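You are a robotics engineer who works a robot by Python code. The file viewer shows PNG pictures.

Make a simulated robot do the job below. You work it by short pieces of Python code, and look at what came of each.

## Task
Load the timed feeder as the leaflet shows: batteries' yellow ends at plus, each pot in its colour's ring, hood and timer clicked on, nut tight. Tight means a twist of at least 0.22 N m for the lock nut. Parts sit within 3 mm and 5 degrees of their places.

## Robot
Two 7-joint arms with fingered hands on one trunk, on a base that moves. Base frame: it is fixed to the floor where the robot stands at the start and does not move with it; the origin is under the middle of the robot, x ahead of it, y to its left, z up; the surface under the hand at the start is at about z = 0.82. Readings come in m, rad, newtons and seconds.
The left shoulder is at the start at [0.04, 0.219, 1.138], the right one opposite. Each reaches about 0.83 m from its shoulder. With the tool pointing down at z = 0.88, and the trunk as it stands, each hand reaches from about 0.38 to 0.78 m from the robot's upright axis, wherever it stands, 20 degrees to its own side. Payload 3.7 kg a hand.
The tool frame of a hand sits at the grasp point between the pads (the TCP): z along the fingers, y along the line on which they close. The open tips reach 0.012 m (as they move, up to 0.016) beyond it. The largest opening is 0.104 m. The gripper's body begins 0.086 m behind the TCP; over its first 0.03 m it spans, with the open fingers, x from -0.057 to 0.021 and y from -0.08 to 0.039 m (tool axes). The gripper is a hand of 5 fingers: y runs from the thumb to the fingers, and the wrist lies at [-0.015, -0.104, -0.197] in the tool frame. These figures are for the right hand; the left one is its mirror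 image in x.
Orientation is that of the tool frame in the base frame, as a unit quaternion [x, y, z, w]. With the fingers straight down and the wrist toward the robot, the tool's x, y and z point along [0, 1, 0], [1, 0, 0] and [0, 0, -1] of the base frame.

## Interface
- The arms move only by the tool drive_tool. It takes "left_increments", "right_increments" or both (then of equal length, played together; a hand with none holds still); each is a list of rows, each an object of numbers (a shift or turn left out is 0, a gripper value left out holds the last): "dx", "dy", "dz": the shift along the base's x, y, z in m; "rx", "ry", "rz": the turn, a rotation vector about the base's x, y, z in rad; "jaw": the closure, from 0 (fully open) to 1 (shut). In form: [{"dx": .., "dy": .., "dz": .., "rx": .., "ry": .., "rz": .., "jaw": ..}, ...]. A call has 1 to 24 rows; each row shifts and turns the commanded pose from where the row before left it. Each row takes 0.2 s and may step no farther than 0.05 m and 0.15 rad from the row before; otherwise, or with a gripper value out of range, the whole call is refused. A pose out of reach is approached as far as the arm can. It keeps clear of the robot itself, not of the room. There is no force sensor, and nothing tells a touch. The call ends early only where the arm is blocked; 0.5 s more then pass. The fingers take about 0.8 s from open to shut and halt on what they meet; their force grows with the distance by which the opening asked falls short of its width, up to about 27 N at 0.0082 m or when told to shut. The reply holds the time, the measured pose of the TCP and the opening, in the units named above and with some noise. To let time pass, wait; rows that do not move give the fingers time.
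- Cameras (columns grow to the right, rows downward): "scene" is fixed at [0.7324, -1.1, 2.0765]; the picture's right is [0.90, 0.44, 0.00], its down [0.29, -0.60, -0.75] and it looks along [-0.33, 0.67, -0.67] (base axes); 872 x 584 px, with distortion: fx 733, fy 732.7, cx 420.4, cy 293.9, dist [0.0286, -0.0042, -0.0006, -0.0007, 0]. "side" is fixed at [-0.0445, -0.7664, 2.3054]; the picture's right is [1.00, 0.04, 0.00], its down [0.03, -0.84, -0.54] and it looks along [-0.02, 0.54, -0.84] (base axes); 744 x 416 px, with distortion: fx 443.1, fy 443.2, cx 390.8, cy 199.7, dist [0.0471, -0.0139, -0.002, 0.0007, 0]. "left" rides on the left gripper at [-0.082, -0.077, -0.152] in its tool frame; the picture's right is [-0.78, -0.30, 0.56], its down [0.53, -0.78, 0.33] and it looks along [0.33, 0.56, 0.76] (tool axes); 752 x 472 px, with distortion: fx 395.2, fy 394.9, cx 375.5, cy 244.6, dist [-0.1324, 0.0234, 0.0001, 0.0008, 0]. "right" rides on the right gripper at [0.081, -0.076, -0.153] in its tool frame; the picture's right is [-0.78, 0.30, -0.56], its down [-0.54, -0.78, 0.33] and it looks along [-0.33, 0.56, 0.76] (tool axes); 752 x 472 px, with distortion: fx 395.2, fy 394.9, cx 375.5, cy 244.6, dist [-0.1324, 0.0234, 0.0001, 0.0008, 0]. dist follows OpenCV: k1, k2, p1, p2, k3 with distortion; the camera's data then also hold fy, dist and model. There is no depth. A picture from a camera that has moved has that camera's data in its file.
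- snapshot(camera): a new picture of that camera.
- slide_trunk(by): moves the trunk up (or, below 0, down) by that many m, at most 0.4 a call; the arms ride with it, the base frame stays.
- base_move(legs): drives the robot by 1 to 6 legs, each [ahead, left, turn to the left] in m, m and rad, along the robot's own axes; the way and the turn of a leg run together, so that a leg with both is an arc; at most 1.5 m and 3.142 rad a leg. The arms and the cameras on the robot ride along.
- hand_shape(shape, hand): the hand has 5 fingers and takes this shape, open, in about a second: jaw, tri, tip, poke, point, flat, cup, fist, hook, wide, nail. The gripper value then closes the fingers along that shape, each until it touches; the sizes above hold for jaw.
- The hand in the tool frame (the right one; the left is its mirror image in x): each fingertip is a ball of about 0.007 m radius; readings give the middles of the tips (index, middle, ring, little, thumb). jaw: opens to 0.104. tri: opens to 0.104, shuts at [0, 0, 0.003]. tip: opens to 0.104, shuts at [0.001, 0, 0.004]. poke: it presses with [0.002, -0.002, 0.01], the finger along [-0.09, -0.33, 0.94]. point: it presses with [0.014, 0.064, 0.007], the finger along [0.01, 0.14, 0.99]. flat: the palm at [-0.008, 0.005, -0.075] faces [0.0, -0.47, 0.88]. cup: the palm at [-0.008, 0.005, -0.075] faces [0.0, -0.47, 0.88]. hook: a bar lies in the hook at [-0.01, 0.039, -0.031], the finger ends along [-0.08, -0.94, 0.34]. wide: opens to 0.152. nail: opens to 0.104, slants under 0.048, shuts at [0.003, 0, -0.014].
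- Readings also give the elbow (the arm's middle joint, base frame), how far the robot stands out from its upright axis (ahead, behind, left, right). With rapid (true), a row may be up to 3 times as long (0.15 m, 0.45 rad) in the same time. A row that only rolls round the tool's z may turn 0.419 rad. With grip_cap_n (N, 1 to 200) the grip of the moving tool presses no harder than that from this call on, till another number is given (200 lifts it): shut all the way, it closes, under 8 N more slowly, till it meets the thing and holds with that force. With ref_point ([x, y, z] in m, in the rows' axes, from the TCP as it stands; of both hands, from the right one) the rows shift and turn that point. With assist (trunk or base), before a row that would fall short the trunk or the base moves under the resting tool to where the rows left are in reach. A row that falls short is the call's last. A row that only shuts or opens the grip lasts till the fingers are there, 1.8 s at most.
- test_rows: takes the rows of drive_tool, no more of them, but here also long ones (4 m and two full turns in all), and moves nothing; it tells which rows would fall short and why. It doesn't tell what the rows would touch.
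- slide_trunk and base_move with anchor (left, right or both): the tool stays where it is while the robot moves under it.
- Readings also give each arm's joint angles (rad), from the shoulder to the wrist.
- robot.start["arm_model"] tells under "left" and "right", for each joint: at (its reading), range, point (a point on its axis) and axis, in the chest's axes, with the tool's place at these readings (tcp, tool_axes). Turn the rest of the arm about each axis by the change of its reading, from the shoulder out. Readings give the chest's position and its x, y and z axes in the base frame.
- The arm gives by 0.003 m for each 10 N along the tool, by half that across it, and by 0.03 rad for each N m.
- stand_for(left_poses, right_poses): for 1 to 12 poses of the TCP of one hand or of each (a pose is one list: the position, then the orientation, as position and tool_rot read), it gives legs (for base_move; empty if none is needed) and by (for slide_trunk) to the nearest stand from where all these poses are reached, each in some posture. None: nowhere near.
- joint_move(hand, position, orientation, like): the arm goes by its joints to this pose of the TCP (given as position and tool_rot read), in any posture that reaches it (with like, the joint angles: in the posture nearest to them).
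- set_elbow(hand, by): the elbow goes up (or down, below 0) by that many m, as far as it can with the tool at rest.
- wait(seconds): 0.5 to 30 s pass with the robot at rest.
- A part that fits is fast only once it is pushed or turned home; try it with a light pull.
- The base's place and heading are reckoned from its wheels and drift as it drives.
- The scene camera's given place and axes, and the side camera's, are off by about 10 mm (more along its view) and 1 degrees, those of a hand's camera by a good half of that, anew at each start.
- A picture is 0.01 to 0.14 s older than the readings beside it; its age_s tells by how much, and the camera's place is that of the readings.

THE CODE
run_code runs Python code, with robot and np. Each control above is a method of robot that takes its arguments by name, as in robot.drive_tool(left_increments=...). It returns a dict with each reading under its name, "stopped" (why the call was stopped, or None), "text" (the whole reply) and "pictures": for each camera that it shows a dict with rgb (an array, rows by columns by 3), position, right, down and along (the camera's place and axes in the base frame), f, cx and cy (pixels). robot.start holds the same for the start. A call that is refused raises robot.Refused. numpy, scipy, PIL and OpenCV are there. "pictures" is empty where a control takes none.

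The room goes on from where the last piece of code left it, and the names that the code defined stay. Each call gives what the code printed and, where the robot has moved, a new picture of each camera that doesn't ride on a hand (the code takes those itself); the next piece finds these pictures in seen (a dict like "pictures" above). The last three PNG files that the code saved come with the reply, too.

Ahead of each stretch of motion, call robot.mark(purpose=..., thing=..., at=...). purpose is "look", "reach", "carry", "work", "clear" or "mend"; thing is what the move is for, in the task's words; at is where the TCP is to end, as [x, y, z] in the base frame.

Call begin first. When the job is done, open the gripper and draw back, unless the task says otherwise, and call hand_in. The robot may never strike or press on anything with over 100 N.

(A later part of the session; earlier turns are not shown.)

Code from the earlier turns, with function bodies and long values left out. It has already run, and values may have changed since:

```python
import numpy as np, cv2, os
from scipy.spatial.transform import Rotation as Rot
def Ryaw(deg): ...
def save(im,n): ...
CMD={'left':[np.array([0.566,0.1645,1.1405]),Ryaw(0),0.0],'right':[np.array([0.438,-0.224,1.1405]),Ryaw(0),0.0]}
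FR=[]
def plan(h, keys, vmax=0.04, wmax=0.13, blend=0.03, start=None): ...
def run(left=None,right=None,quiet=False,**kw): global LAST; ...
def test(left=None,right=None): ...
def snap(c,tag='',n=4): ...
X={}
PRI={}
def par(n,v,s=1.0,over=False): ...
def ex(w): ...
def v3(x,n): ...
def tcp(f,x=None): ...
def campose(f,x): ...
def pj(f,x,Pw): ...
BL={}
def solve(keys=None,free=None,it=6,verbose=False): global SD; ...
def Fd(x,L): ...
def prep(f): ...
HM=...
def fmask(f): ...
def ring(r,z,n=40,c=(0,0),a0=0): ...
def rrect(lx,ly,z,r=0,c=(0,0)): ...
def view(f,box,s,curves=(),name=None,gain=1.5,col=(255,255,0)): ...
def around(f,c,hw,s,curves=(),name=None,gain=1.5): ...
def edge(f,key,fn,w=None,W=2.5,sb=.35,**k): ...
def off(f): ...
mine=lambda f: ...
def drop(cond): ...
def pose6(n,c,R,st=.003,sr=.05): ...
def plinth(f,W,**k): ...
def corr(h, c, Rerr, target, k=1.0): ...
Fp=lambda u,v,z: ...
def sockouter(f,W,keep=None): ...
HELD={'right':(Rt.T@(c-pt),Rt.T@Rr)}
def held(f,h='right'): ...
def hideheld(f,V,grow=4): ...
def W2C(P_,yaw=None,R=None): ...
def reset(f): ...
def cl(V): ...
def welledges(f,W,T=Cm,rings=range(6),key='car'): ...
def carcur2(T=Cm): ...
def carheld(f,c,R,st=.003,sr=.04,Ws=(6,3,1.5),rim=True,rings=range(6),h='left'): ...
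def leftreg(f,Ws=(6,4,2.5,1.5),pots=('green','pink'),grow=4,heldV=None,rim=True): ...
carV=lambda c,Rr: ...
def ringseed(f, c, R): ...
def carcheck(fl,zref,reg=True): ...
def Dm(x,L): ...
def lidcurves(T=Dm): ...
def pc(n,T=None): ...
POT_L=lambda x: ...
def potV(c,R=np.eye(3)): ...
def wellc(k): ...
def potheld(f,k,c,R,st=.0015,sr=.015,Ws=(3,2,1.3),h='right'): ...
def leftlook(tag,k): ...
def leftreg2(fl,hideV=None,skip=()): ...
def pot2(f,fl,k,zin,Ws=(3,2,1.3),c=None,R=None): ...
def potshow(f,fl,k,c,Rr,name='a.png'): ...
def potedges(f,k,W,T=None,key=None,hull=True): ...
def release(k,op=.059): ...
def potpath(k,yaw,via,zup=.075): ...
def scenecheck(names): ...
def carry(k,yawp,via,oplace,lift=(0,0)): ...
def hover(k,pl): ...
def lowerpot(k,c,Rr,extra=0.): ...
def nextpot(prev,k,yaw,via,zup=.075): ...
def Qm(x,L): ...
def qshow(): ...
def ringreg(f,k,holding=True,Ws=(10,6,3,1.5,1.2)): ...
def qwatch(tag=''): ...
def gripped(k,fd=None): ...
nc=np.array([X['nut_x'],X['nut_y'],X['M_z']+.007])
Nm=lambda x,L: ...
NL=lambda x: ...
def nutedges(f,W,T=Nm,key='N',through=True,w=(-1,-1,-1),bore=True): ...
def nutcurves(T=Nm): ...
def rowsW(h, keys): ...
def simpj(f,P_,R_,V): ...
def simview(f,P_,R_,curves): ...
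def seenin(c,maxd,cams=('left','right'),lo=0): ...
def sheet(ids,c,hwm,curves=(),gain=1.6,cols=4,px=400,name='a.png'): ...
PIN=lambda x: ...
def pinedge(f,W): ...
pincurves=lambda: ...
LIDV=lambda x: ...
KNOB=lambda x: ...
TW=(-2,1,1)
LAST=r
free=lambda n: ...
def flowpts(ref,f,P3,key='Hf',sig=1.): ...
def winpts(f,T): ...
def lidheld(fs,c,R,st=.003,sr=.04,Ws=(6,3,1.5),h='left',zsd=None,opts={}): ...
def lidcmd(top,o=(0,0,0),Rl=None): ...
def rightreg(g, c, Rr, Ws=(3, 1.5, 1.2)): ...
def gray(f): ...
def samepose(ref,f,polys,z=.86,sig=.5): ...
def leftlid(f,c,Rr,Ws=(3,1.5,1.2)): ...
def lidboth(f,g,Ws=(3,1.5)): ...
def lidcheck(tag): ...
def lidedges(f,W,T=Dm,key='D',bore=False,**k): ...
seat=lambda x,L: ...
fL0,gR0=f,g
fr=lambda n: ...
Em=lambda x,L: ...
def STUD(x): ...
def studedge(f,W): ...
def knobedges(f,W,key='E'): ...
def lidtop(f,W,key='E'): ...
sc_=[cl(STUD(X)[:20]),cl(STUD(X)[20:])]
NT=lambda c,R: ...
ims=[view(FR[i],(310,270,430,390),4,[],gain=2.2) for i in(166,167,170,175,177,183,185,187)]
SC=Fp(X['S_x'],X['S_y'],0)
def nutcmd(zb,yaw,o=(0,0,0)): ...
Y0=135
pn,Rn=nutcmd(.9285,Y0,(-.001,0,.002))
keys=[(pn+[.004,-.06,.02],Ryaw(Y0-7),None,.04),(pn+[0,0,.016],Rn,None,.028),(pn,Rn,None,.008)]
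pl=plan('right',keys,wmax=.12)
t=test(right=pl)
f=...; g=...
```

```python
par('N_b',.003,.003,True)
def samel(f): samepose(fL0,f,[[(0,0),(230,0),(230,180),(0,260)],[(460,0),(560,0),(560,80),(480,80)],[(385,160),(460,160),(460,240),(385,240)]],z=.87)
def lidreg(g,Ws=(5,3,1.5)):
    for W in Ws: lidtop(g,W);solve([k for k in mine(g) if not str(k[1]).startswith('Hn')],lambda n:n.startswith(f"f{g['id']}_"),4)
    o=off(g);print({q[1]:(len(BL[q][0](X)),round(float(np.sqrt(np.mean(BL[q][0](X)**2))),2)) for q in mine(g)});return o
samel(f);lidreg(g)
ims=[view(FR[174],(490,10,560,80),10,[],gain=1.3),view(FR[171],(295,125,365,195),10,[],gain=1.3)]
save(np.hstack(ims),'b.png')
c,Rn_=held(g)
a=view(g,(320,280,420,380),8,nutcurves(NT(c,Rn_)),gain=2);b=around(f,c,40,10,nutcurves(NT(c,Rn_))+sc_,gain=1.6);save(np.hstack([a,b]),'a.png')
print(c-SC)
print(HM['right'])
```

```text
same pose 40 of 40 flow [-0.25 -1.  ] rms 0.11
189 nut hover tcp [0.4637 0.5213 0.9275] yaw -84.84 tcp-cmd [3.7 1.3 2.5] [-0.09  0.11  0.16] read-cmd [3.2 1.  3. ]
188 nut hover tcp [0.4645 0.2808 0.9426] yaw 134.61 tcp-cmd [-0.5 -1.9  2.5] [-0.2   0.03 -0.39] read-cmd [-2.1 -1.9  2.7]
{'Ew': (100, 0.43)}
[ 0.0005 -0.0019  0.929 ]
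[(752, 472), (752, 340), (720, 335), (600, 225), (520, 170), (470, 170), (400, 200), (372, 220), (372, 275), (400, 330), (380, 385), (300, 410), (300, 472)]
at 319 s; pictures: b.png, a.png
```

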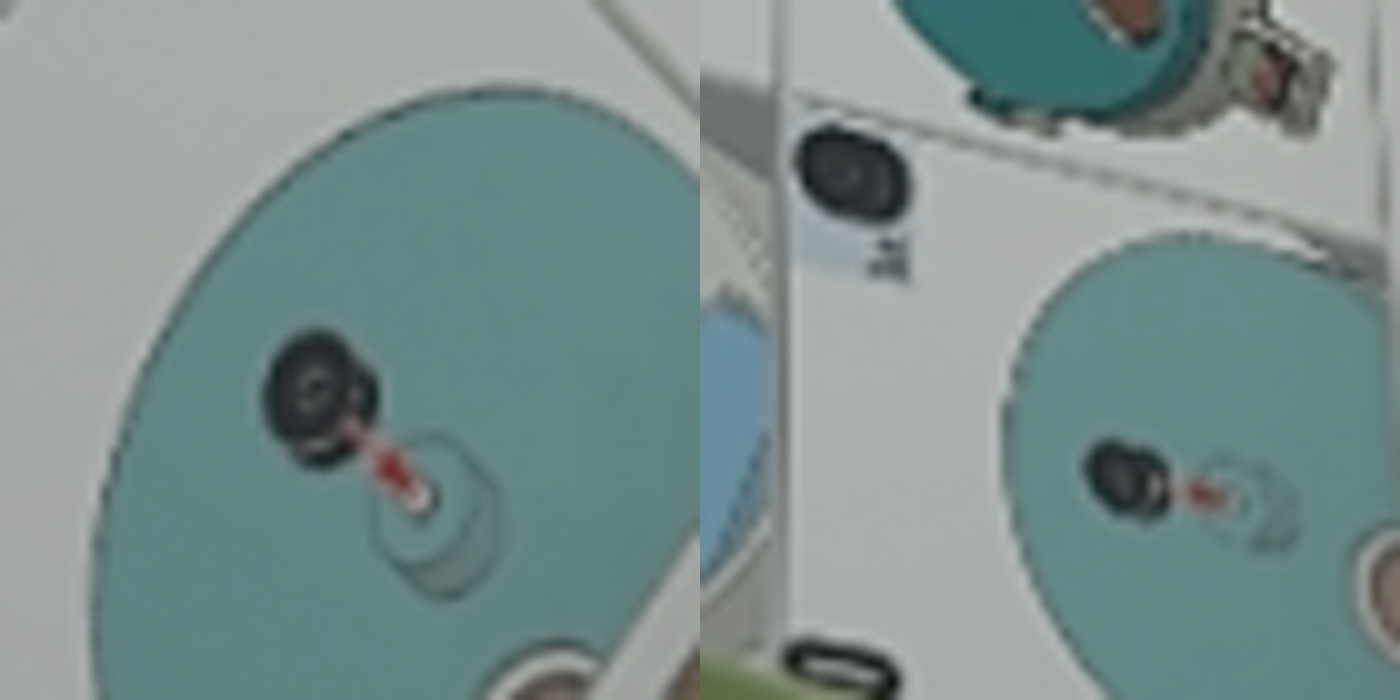

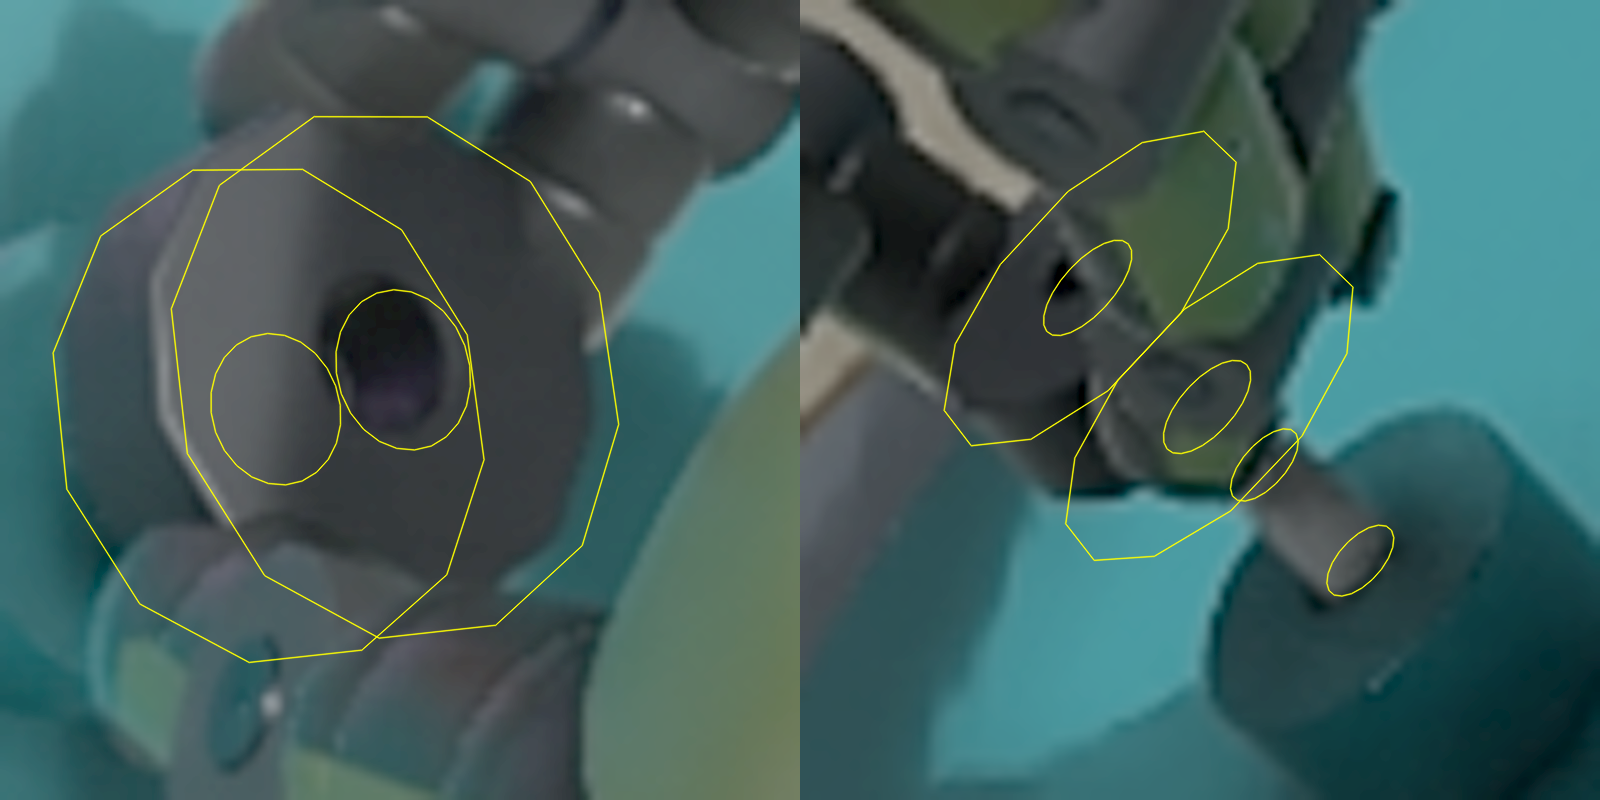

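```python
print(TW)
def lidtop(f,W,key='E',win=True):
    R_,C_=campose(f,X);a0=np.arctan2(C_[1]-X['E_y'],C_[0]-X['E_x'])-X['E_th'];d=np.hypot(C_[1]-X['E_y'],C_[0]-X['E_x'])
    h=np.arccos(min(1,X['D_R']/d)) if d>X['D_R'] else 0;a=a0+np.linspace(h+.05,2*np.pi-h-.05,90)
    n=edge(f,key+'t',lambda x:Em(x,np.c_[x['D_R']*np.cos(a),x['D_R']*np.sin(a),0*a]),(-2,1,1),W,step=5,sig=.4,minG=5)
    if win: edge(f,key+'w',winpts(f,Em),(2,-1,-1),min(W,6),closed=True,step=3,minG=4,sb=.3,sig=.6)
    return n
reset(g);print(lidtop(g,5),lidtop(g,3));print([ (k,np.round(BL[k][0](X)[::6],1)) for k in mine(g)])
```

```text
(-2, 1, 1)
101 101
[(('ed', 'Et', 188), array([-1.3, -1.6,  0.4,  0.6,  0.6,  0.5,  0.6,  0.6,  0.6,  0.8,  0.5,  0.2,  0.2, -0.1, -0.1, -0.6, -0.8])), (('ed', 'Ew', 188), array([ 3.2,  1.4,  1.1, -0. , -0.7, -1.4, -2. , -2.3, -2.5, -1.4,  0.3,  1.9,  3.2]))]
at 319 s; pictures: none, as the robot has not moved
```

```python
PRI['E_th']=(X['E_th'],.03)
for q in (fL0,gR0,g):
    drop(lambda k:k[2]==q['id'] and k[1] in('Ew','Et'))
for W in (6,4,2.5,1.5):
    for q in(fL0,gR0,g): lidtop(q,W)
    solve(mine(fL0)+mine(gR0)+mine(g),lambda n:n.startswith(f"f{g['id']}_") or n.startswith(f"f{fL0['id']}_") or n.startswith('E_') or n.startswith('S_'),5)
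    print(W,{q[1]+str(q[2]):(len(BL[q][0](X)),round(float(np.sqrt(np.mean(BL[q][0](X)**2))),2)) for q in mine(fL0)+mine(gR0)+mine(g) if q[1] in('Ew','Et')})
print({k:(round(X[k]*1e3,2),round(SD[k]*1e3,2)) for k in X if k[:2] in('E_','S_') and k in SD},np.degrees(X['E_th']-X['F_th']));off(g)
wc_=Em(X,[X['D_wc'],0,0])[0]
a=around(g,wc_,62,6,lidcurves(Em),gain=1.2);b=around(fL0,wc_,41,9,lidcurves(Em),gain=1.2);b=cv2.resize(b,a.shape[1::-1]);save(np.hstack([a,b]),'a.png')
```

```text
6 {'Et186': (42, 0.31), 'Ew186': (58, 0.84), 'Et187': (53, 0.28), 'Ew187': (57, 0.64), 'Et188': (101, 0.29), 'Ew188': (99, 0.48)}
4 {'Et186': (41, 0.3), 'Ew186': (58, 0.83), 'Et187': (53, 0.28), 'Ew187': (57, 0.65), 'Et188': (103, 0.28), 'Ew188': (100, 0.45)}
2.5 {'Et186': (41, 0.31), 'Ew186': (58, 0.83), 'Et187': (53, 0.27), 'Ew187': (57, 0.65), 'Et188': (103, 0.28), 'Ew188': (100, 0.45)}
1.5 {'Et186': (41, 0.18), 'Ew186': (38, 0.75), 'Et187': (53, 0.26), 'Ew187': (52, 0.65), 'Ew188': (100, 0.43)}
{'E_x': (np.float64(465.66), np.float64(0.08)), 'E_y': (np.float64(281.9), np.float64(0.2)), 'E_z': (np.float64(893.04), np.float64(0.1)), 'E_th': (np.float64(3312.52), np.float64(3.41)), 'S_x': (np.float64(-0.15), np.float64(0.1)), 'S_y': (np.float64(0.15), np.float64(0.24)), 'S_z': (np.float64(922.68), np.float64(0.2)), 'S_r': (np.float64(3.72), np.float64(0.23))} 180.061257506987
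188 nut hover tcp [0.4644 0.2809 0.9427] yaw 134.61 tcp-cmd [-0.5 -1.8  2.6] [-0.2   0.03 -0.39] read-cmd [-2.1 -1.9  2.7]
at 319 s; pictures: a.png
```

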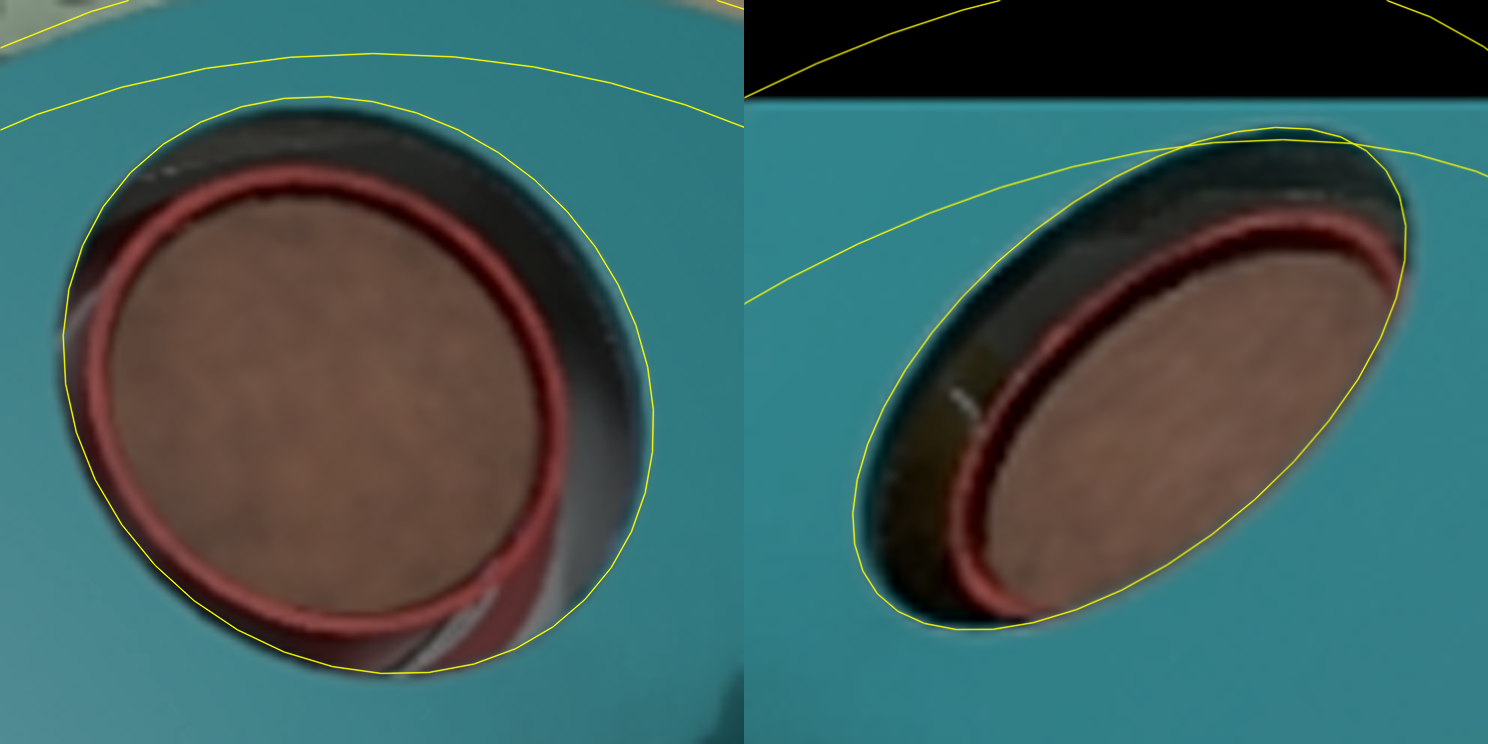

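```python
def lidtop(f,W,key='E',win=True,sb=.25):
    R_,C_=campose(f,X);a0=np.arctan2(C_[1]-X['E_y'],C_[0]-X['E_x'])-X['E_th'];d=np.hypot(C_[1]-X['E_y'],C_[0]-X['E_x'])
    h=np.arccos(min(1,X['D_R']/d)) if d>X['D_R'] else 0;a=a0+np.linspace(h+.05,2*np.pi-h-.05,90)
    n=edge(f,key+'t',lambda x:Em(x,np.c_[x['D_R']*np.cos(a),x['D_R']*np.sin(a),0*a]),(-2,1,1),W,step=5,sig=.4,minG=5,sb=sb)
    if win: edge(f,key+'w',winpts(f,Em),(2,-1,-1),min(W,6),closed=True,step=3,minG=4,sb=.3,sig=.8)
    return n
reset(g);lidtop(g,5,sb=1e-4);print(np.round(BL[('ed','Et',188)][0](X)[::5],1))
for q in(fL0,gR0): lidtop(q,4,sb=1e-4);print(np.round(BL[('ed','Et',q['id'])][0](X)[::4],1))
view(g,(80,150,420,330),4,lidcurves(Em)[:1],'a.png',gain=1.)
```

```text
[-0.9 -1.1 -1.3  1.   1.1  0.9  0.9  1.   0.8  0.9  1.   0.9  0.8  0.7  0.5  0.4  0.4  0.2 -0.2 -0.2 -0.5]
[ 0.1 -0.5 -0.5 -0.3 -0.2 -0.2 -0.  -0.2 -0.2 -0.1 -0. ]
[-0.1 -0.3 -0.6 -0.5 -0.2 -0.4 -0.8 -0.7 -0.8 -0.8 -0.9 -0.8 -0.7 -0.3]
at 319 s; pictures: a.png
```

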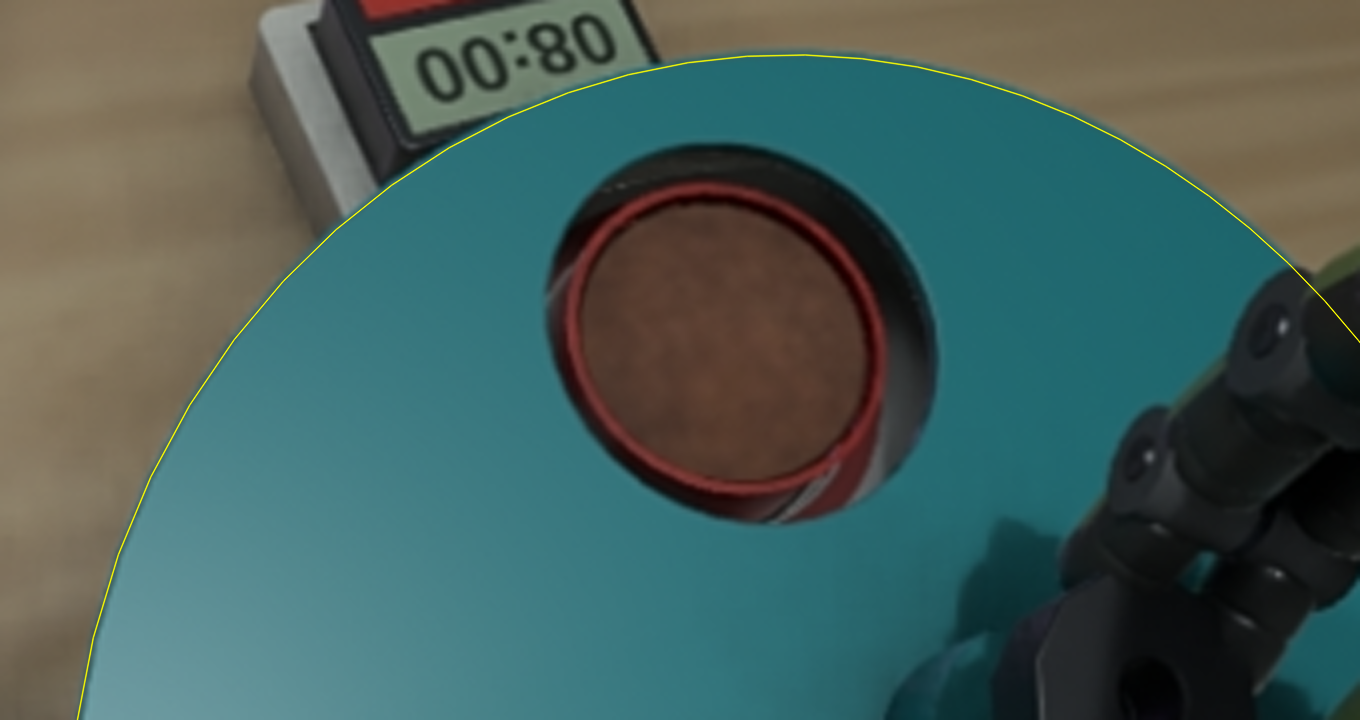

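```python
def lidreg(g,Ws=(5,3,2.5),quiet=False):
    for W in Ws:
        lidtop(g,W,win=False,sb=.15);sockouter(g,min(W,3));plinth(g,min(W,3)) if False else None
        solve([k for k in mine(g) if not str(k[1]).startswith('Hn')],lambda n:n.startswith(f"f{g['id']}_"),4)
    o=off(g)
    if not quiet: print({q[1]:(len(BL[q][0](X)),round(float(np.sqrt(np.mean(BL[q][0](X)**2))),2)) for q in mine(g)})
    return o
X['D_R']=.1159
def lidmask(g):
    # what the lid covers is kept from the socket's edges only
    pass
def lidreg(g,Ws=(5,3,2.5),quiet=False):
    g.pop('mask',None);m0=fmask(g).copy()
    for W in Ws:
        g['mask']=m0.copy();lidtop(g,W,win=False,sb=.15)
        hideheld(g,Em(X,LIDV(X)),3);hideheld(g,Fd(X,np.vstack([rrect(X['F_sW'],X['F_sL'],z,0,(X['F_su'],0)) for z in(X['F_sz'],X['F_sz']+.018)])),2);sockouter(g,min(W,3))
        solve([k for k in mine(g) if not str(k[1]).startswith('Hn')],lambda n:n.startswith(f"f{g['id']}_"),4)
    g['mask']=m0;o=off(g)
    if not quiet: print({q[1]:(len(BL[q][0](X)),round(float(np.sqrt(np.mean(BL[q][0](X)**2))),2)) for q in mine(g)})
    return o
reset(g);lidreg(g)
# the nut: local z=0 at the collar's foot, head from N_b to N_h
def fingermask(g,grow=0):
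    g.pop('mask',None);m=np.ones(g['rgb'].shape[:2],np.uint8);pt,Rt=tcp(g)
    for k in(0,1,4):
        t=np.array(g['read']['right_fingertips'][k]);V=[pt+Rt@(t+s*np.array([0,np.sign(t[1])*.012,-.016])) for s in np.linspace(0,1,5)]
        for v in V:
            uv=pj(g,X,v)[0];cv2.circle(m,(int(uv[0]),int(uv[1])),int(g['f']*.0085/.17)+grow,0,-1)
    g['mask']=m
def nutfit(g,c,R,fl=None,Ws=(4,2.5,1.5),st=.002,sr=.04,zsd=.001,quiet=False,syaw=.1):
    n=f"Hn{g['id']}";T=pose6(n,c,R,st,sr);PRI[n+'_p2']=(c[2],zsd);PRI[n+'_r2']=(0,syaw);fingermask(g)
    for W in Ws:
        edge(g,n+'b',lambda x:T(x,ring(x['N_br'],x['N_h'],24)),(-1,-1,-1),W,closed=True,step=1.5,minG=2,sb=.4,sig=.6)
        edge(g,n+'o',lambda x:T(x,np.vstack([ring(x['N_r'],z,12) for z in(x['N_b'],x['N_h'])])),(2,-1,-1),W,hull=True,step=1.5,minG=4,sb=.25,sig=.5)
        R_,C_=campose(g,X);cc=v3(X,n+'_p')
        edge(g,n+'t',lambda x:T(x,ring(x['N_r']-.0003,x['N_h'],12)),(1,1,1),W,closed=True,step=1.5,minG=2.5,sb=.4,sig=.6,keep=lambda P3,p:((P3-cc)[:,:2]@(C_-cc)[:2])/np.linalg.norm((C_-cc)[:2])>.007)
        solve([k for k in mine(g) if str(k[1]).startswith(n)],lambda m:m.startswith(n+'_') or (m=='N_b' and FREEB),4)
    cc=v3(X,n+'_p');RR=ex(v3(X,n+'_r'))@R;pt,Rt=tcp(g);g.pop('mask',None)
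    if not quiet: print('nut - stud',np.round((cc-SC)[:2]*1e3,1),'foot z',round(cc[2]*1e3,1),'tilt',np.round(np.degrees(RR[:2,2]),1),'dir',round(np.degrees(np.arctan2(RR[1,0],RR[0,0]))%30,1),'in tool',np.round(Rt.T@(cc-pt)*1e3,1),'sd',np.round([SD[f'{n}_p{i}']*1e3 for i in range(3)],2),np.round([np.degrees(SD[f'{n}_r{i}']) for i in range(3)],1),{k[1][-1]:(len(BL[k][0](X)),round(float(np.sqrt(np.mean(BL[k][0](X)**2))),2)) for k in mine(g) if str(k[1]).startswith(n)})
    return cc,RR
def nutcurves(T=Nm): return [cl(T(X,ring(X['N_r'],z,12))) for z in(X['N_b'],X['N_h'])]+[cl(T(X,ring(X['N_br'],X['N_h'],24)))]
FREEB=True
c,Rn_=held(g);pt,Rt=tcp(g);c=c+Rt@[.001,.0005,0]
c,Rn_=nutfit(g,c,Rn_);print(X['N_b']);FREEB=False
a=view(g,(320,280,420,380),8,nutcurves(NT(c,Rn_))+lidcurves(Em)[2:4],gain=2);b=around(f,c,40,10,nutcurves(NT(c,Rn_))+sc_,gain=1.6);save(np.hstack([a,b]),'a.png')
```

```text
188 nut hover tcp [0.4636 0.2803 0.9443] yaw 134.85 tcp-cmd [-1.3 -2.3  4.2] [-0.13  0.05 -0.15] read-cmd [-2.1 -1.9  2.7]
{'Et': (103, 0.16), 'socko': (24, 0.21)}
nut - stud [-1.4 -3.5] foot z 930.7 tilt [-1.3  0.2] dir 27.0 in tool [ 1.6 -2.1 13.6] sd [0.15 0.59 0.75] [0.8 0.6 0.8] {'b': (22, 0.28), 'o': (45, 0.15), 't': (27, 0.19)}
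0.0034311163010271313
at 319 s; pictures: a.png
```

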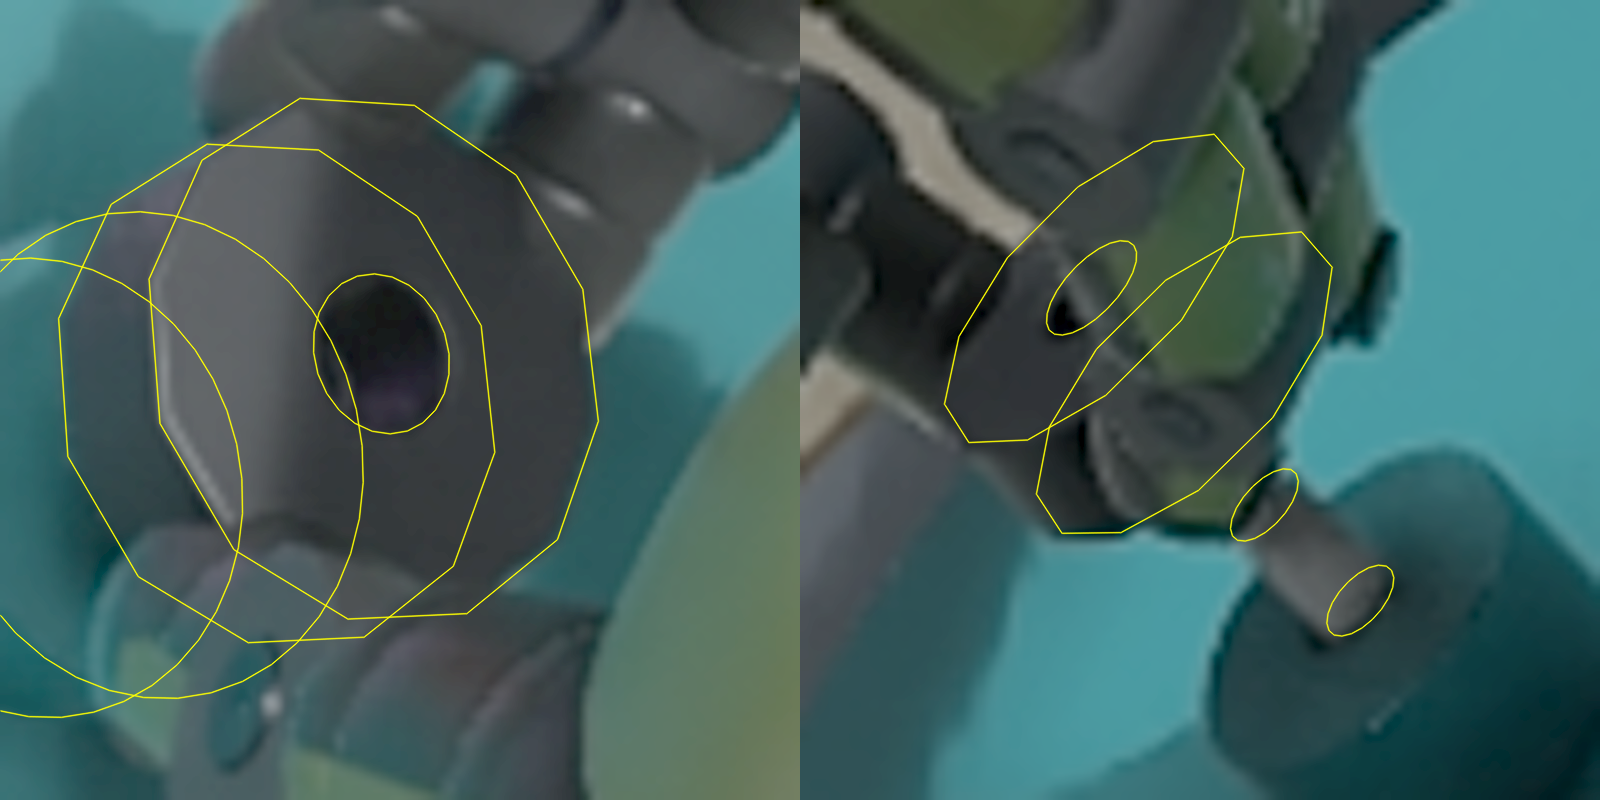

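```python
c=c+[.0001,.0004,-.0005];pt,Rt=tcp(g);HELD['right']=(Rt.T@(c-pt),Rt.T@Rn_)
w=Rot.from_matrix(Rn_).as_rotvec();tl=np.cross([0,0,1],Rn_[:,2])*.6
p1,R1=corr('right',c,ex(tl),SC+[0,0,.9268]);p2,_=corr('right',c,ex(tl),SC+[0,0,.9205]);p0,R0,j=CMD['right']
r=run(right=[((p0+p1)/2,R1,j),(p1,R1,j)]+[(p1+(p2-p1)*s,R1,j) for s in(.25,.55,.85,1.)]);print([r['right_fingertips'][k] for k in(0,1,4)])
def nutcheck(tag,c0=None,R0=None,zsd=.001,keepheld=True,**k):
    g=snap('right',tag,8);f=snap('left',tag,8);prep(f);prep(g);samel(f);lidreg(g,quiet=True)
    c,R=held(g)
    if c0 is not None: c=c0
    if R0 is not None: R=R0
    c,R=nutfit(g,c,R,zsd=zsd,**k);pt,Rt=tcp(g)
    if keepheld: HELD['right']=(Rt.T@(c-pt),Rt.T@R)
    a=view(g,(310,275,420,385),7,nutcurves(NT(c,R))+lidcurves(Em)[2:3],gain=2);b=around(f,SC+[0,0,.92],35,11,nutcurves(NT(c,R))[:2]+lidcurves(Em)[2:4],gain=1.6);save(np.hstack([a,b]),'a.png')
    return g,f,c,R
g,f,c,Rn_=nutcheck('nut on tip')
```

```text
t 320.7 rows 6
right pos [0.4662 0.2909 0.9384] err mm [-0.6 -1.6  8. ] rot err deg [ 0.11  0.18 -0.35] open 0.0134 q [1.642, 0.283, -1.723, 1.131, 2.353, -1.477, -1.587]
[[0.0093, 0.0131, 0.0046], [-0.0085, 0.0104, 0.0042], [0.0017, -0.0205, 0.0032]]
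same pose 40 of 40 flow [-0.05 -0.61] rms 0.1
191 nut on tip tcp [0.4634 0.5212 0.9278] yaw -84.84 tcp-cmd [3.4 1.2 2.8] [-0.08  0.07  0.16] read-cmd [2.8 0.9 3.1]
190 nut on tip tcp [0.4668 0.2828 0.9386] yaw 134.86 tcp-cmd [ 0.5 -2.9  8.2] [ 0.07  0.01 -0.14] read-cmd [-0.6 -1.6  8. ]
nut - stud [ 1.5 -0.5] foot z 925.2 tilt [ 0.9 -0.6] dir 26.2 in tool [ 1.3 -1.6 13.4] sd [0.14 0.53 0.74] [0.7 0.6 0.8] {'b': (14, 0.33), 'o': (48, 0.18), 't': (27, 0.14)}
at 321 s; pictures: scene, side, a.png
```

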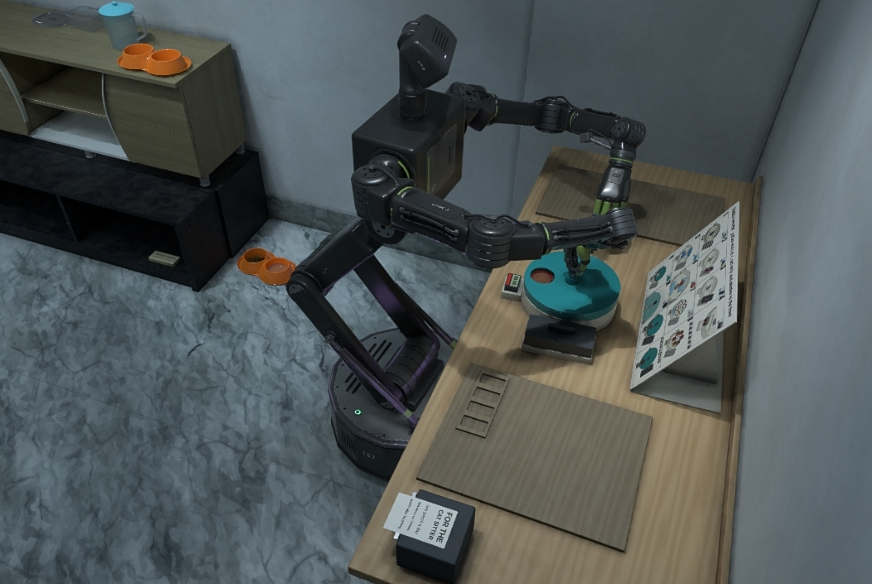

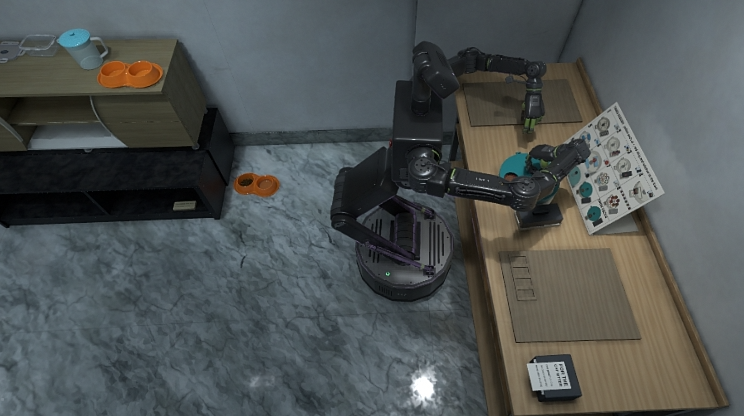

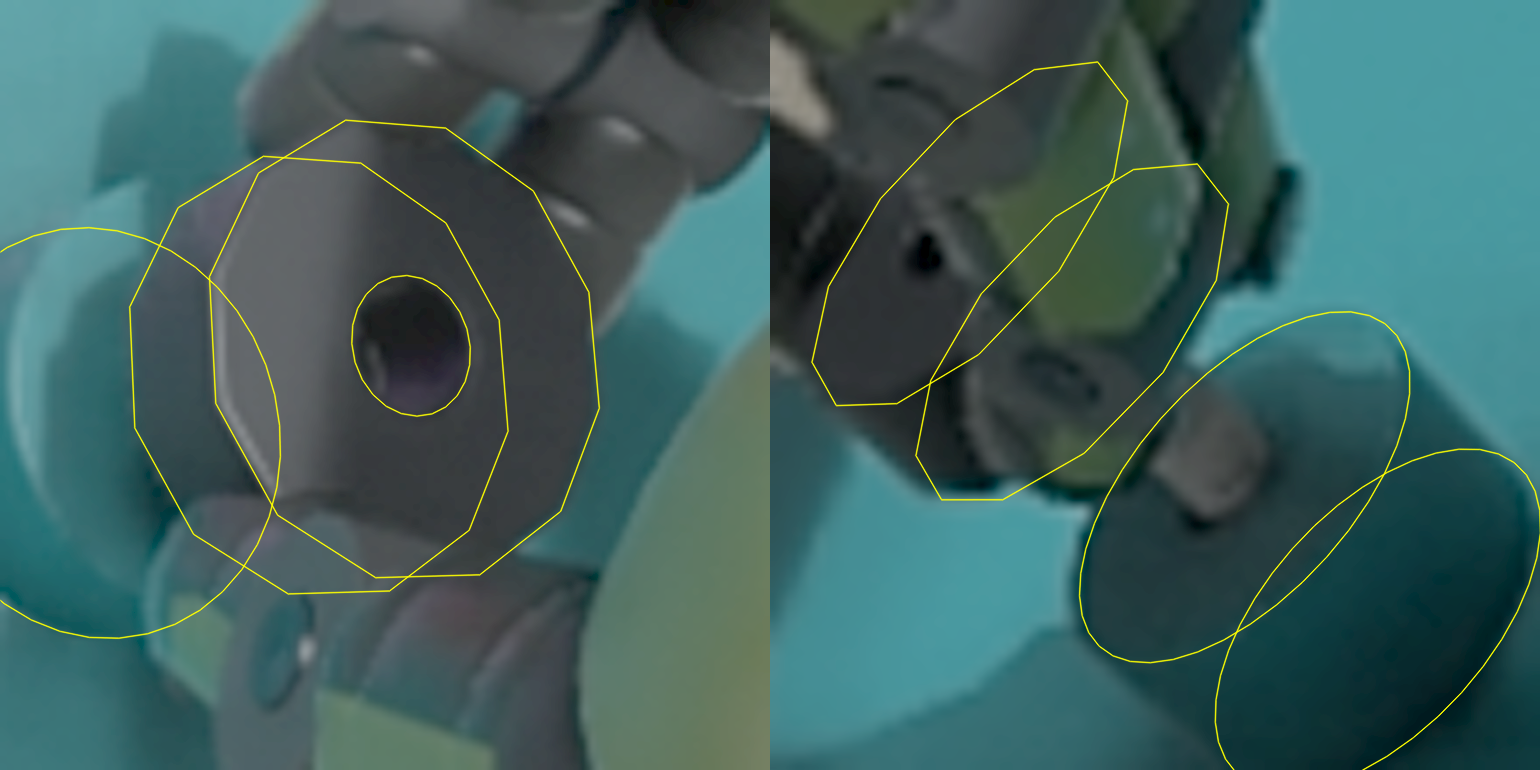

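```python
f2=snap('left','nut on tip',24);g2=snap('right','nut on tip',24);prep(f2);prep(g2);samel(f2);lidreg(g2,quiet=True)
a=around(FR[189],SC+[0,0,.925],28,14,[],gain=2.);b=around(f2,SC+[0,0,.925],28,14,[],gain=2.);save(np.hstack([a,b]),'a.png')
a=view(FR[188],(340,295,400,355),13,[],gain=2.6);b=view(g2,(340,295,400,355),13,[],gain=2.6);save(np.hstack([a,b]),'b.png')
print(seenin(Fp(0,0,.918),.26))
```

```text
same pose 40 of 40 flow [-0.06 -0.61] rms 0.1
192 nut on tip tcp [0.4634 0.5212 0.9278] yaw -84.84 tcp-cmd [3.4 1.2 2.8] [-0.08  0.07  0.16] read-cmd [2.8 0.9 3.1]
193 nut on tip tcp [0.4668 0.2828 0.9386] yaw 134.86 tcp-cmd [ 0.5 -2.9  8.1] [ 0.07  0.01 -0.14] read-cmd [-0.6 -1.6  8. ]
[(13, 'r', 0.26, 93, 28), (16, 'r', 0.25, 93, 24), (18, 'r', 0.25, 93, 25), (81, 'r', 0.17, 168, 33), (82, 'r', 0.17, 168, 30), (83, 'r', 0.17, 168, 31), (84, 'r', 0.17, 167, 31), (86, 'r', 0.17, 168, 31), (93, 'r', 0.17, -12, 31), (94, 'r', 0.17, -13, 31), (95, 'r', 0.17, -13, 31), (100, 'r', 0.21, -37, 58), (101, 'r', 0.18, -34, 52), (110, 'l', 0.23, -17, 62), (112, 'l', 0.2, -17, 56), (113, 'l', 0.18, -12, 52), (121, 'r', 0.14, -20, 73), (123, 'r', 0.13, -18, 71), (129, 'r', 0.15, -39, 65), (131, 'r', 0.14, -38, 62), (176, 'l', 0.22, 30, 60), (178, 'l', 0.21, 32, 58), (180, 'l', 0.2, 31, 56), (182, 'l', 0.19, 32, 54), (184, 'l', 0.19, 31, 53), (188, 'r', 0.21, 86, 59), (190, 'r', 0.21, 89, 58), (193, 'r', 0.21, 89, 58)]
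at 321 s; pictures: a.png, b.png
```

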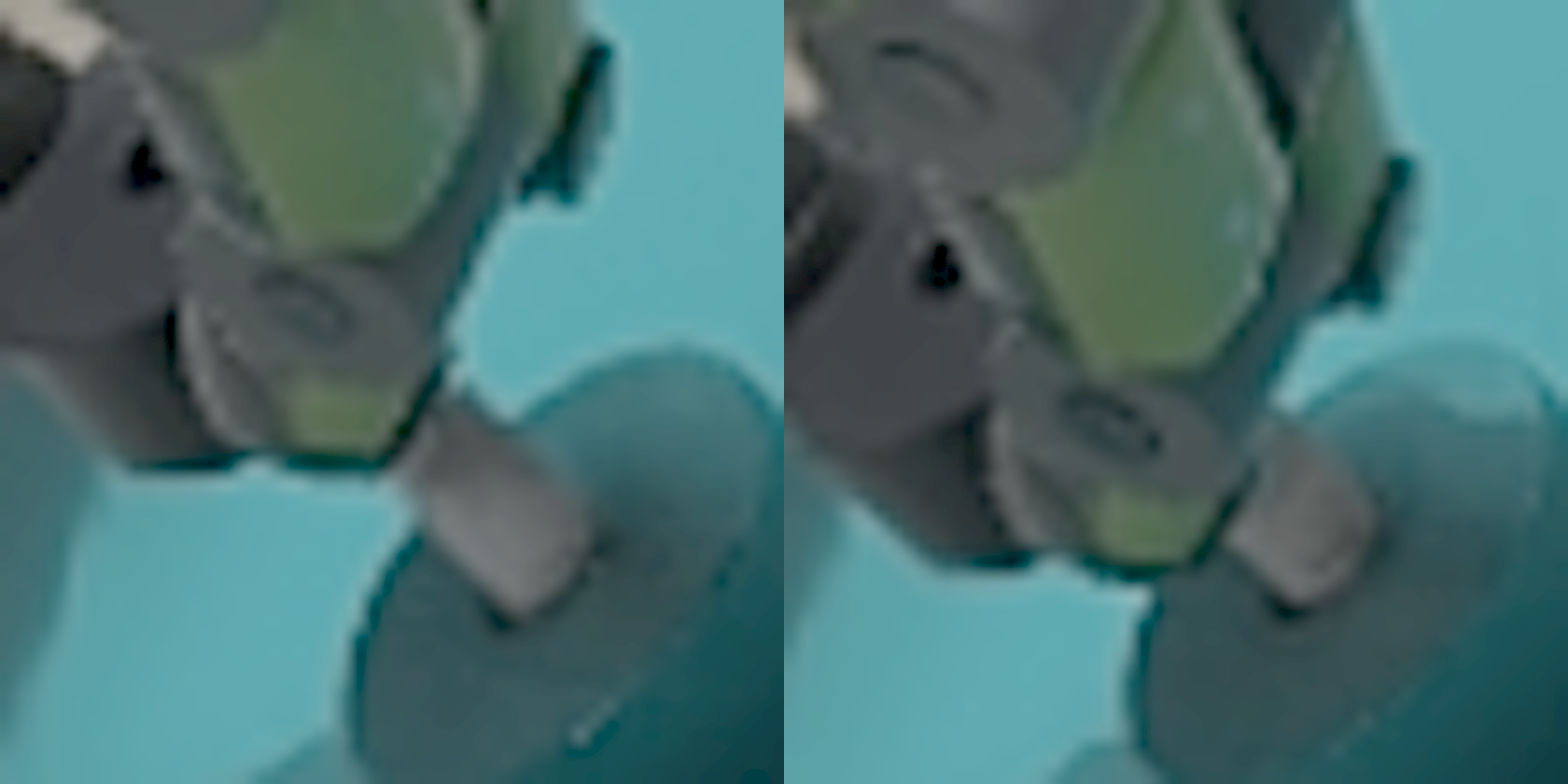

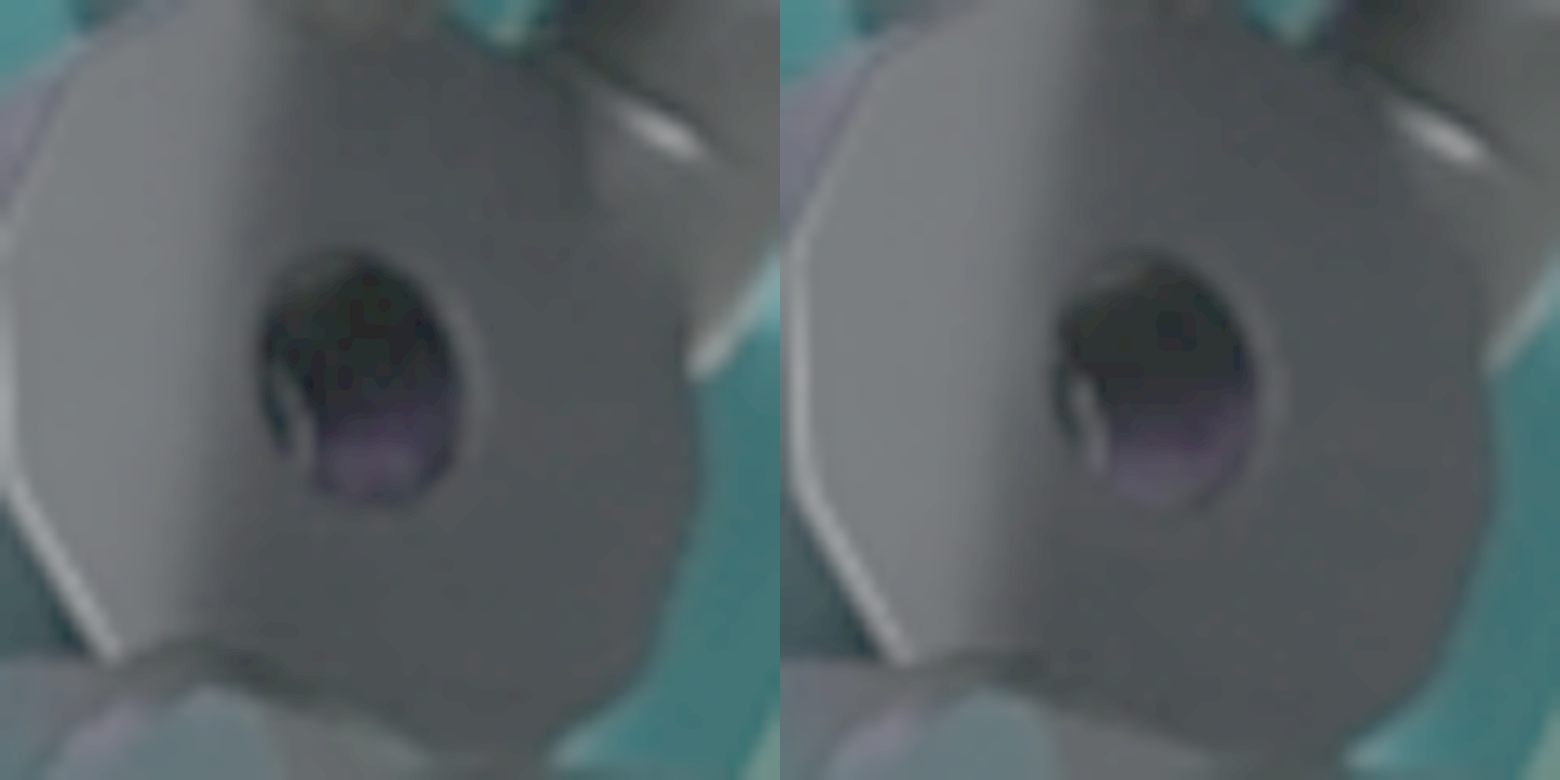

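```python
tipc=[cl(ring(.004,z,24)+SC) for z in(.9231,)]
sheet([16,82,86,93,95,101,121,129],SC+[0,0,.918],.014,tipc,name='a.png',gain=1.3)
sheet([37,40,96,97,99,90,133,164],nc,.024,[],name='b.png',gain=2.)
```

```text
at 321 s; pictures: a.png, b.png
```

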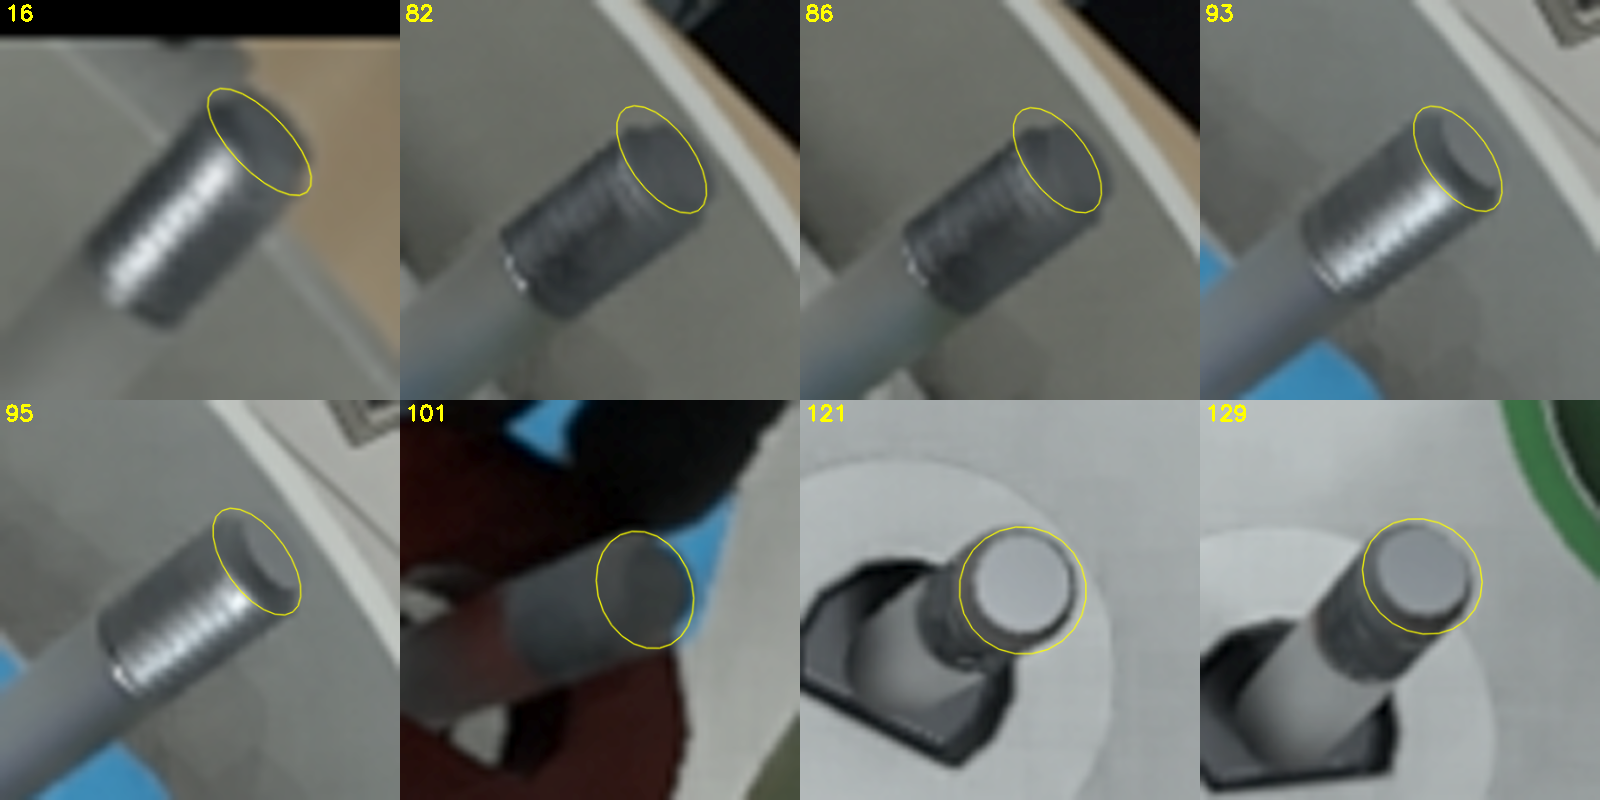

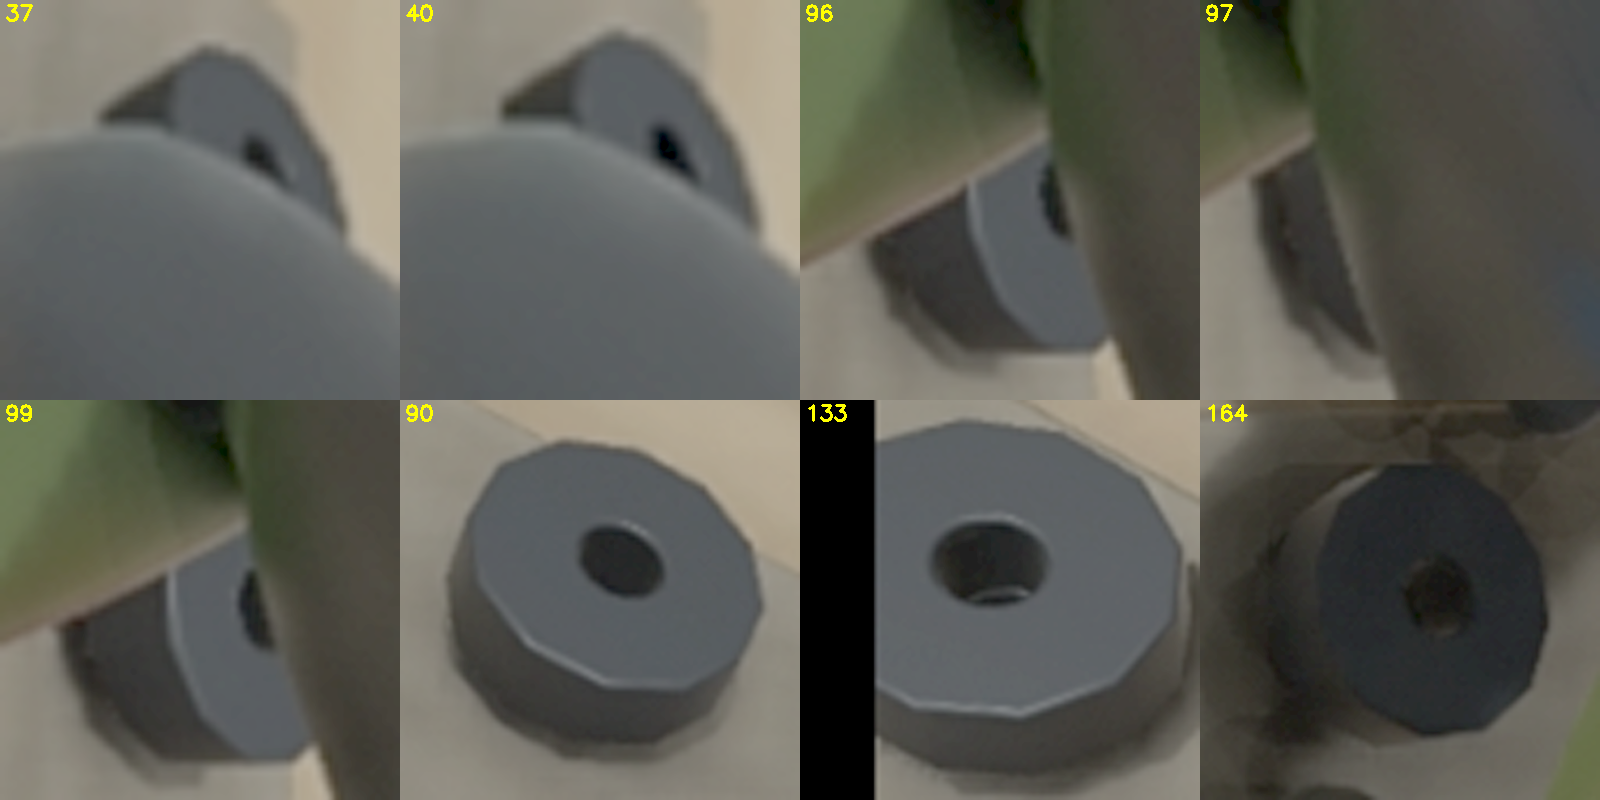

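```python
p0,R0,j=CMD['right'];d=np.array([-.0013,.0006,0])
r=run(right=[(p0+[0,0,.0022],R0,j),(p0+[0,0,.0032]+d*.5,R0,j),(p0+[0,0,.003]+d,R0,j),(p0+[0,0,.002]+d,R0,j)]);print([r['right_fingertips'][k] for k in(0,1,4)])
g,f,c,Rn_=nutcheck('nut centred')
```

```text
t 321.7 rows 4
right pos [0.465  0.2909 0.9349] err mm [-0.5 -2.2  2.5] rot err deg [-0.04  0.24 -0.25] open 0.0134 q [1.639, 0.288, -1.723, 1.147, 2.346, -1.468, -1.581]
[[0.0093, 0.0131, 0.0046], [-0.0085, 0.0104, 0.0042], [0.0017, -0.0205, 0.0032]]
same pose 40 of 40 flow [-0.14 -1.13] rms 0.12
195 nut centred tcp [0.4638 0.5215 0.9276] yaw -84.85 tcp-cmd [3.8 1.5 2.6] [-0.11  0.13  0.15] read-cmd [3.4 1.2 2.8]
194 nut centred tcp [0.4651 0.2835 0.9353] yaw 134.92 tcp-cmd [ 0.  -2.9  2.9] [-0.05  0.09 -0.08] read-cmd [-0.5 -2.2  2.5]
nut - stud [-0.4 -0.5] foot z 922.1 tilt [ 0.5 -0.1] dir 27.0 in tool [ 1.8 -2.  13.2] sd [0.14 0.51 0.73] [0.7 0.6 0.8] {'b': (19, 0.3), 'o': (46, 0.19), 't': (27, 0.18)}
at 322 s; pictures: scene, side, a.png
```

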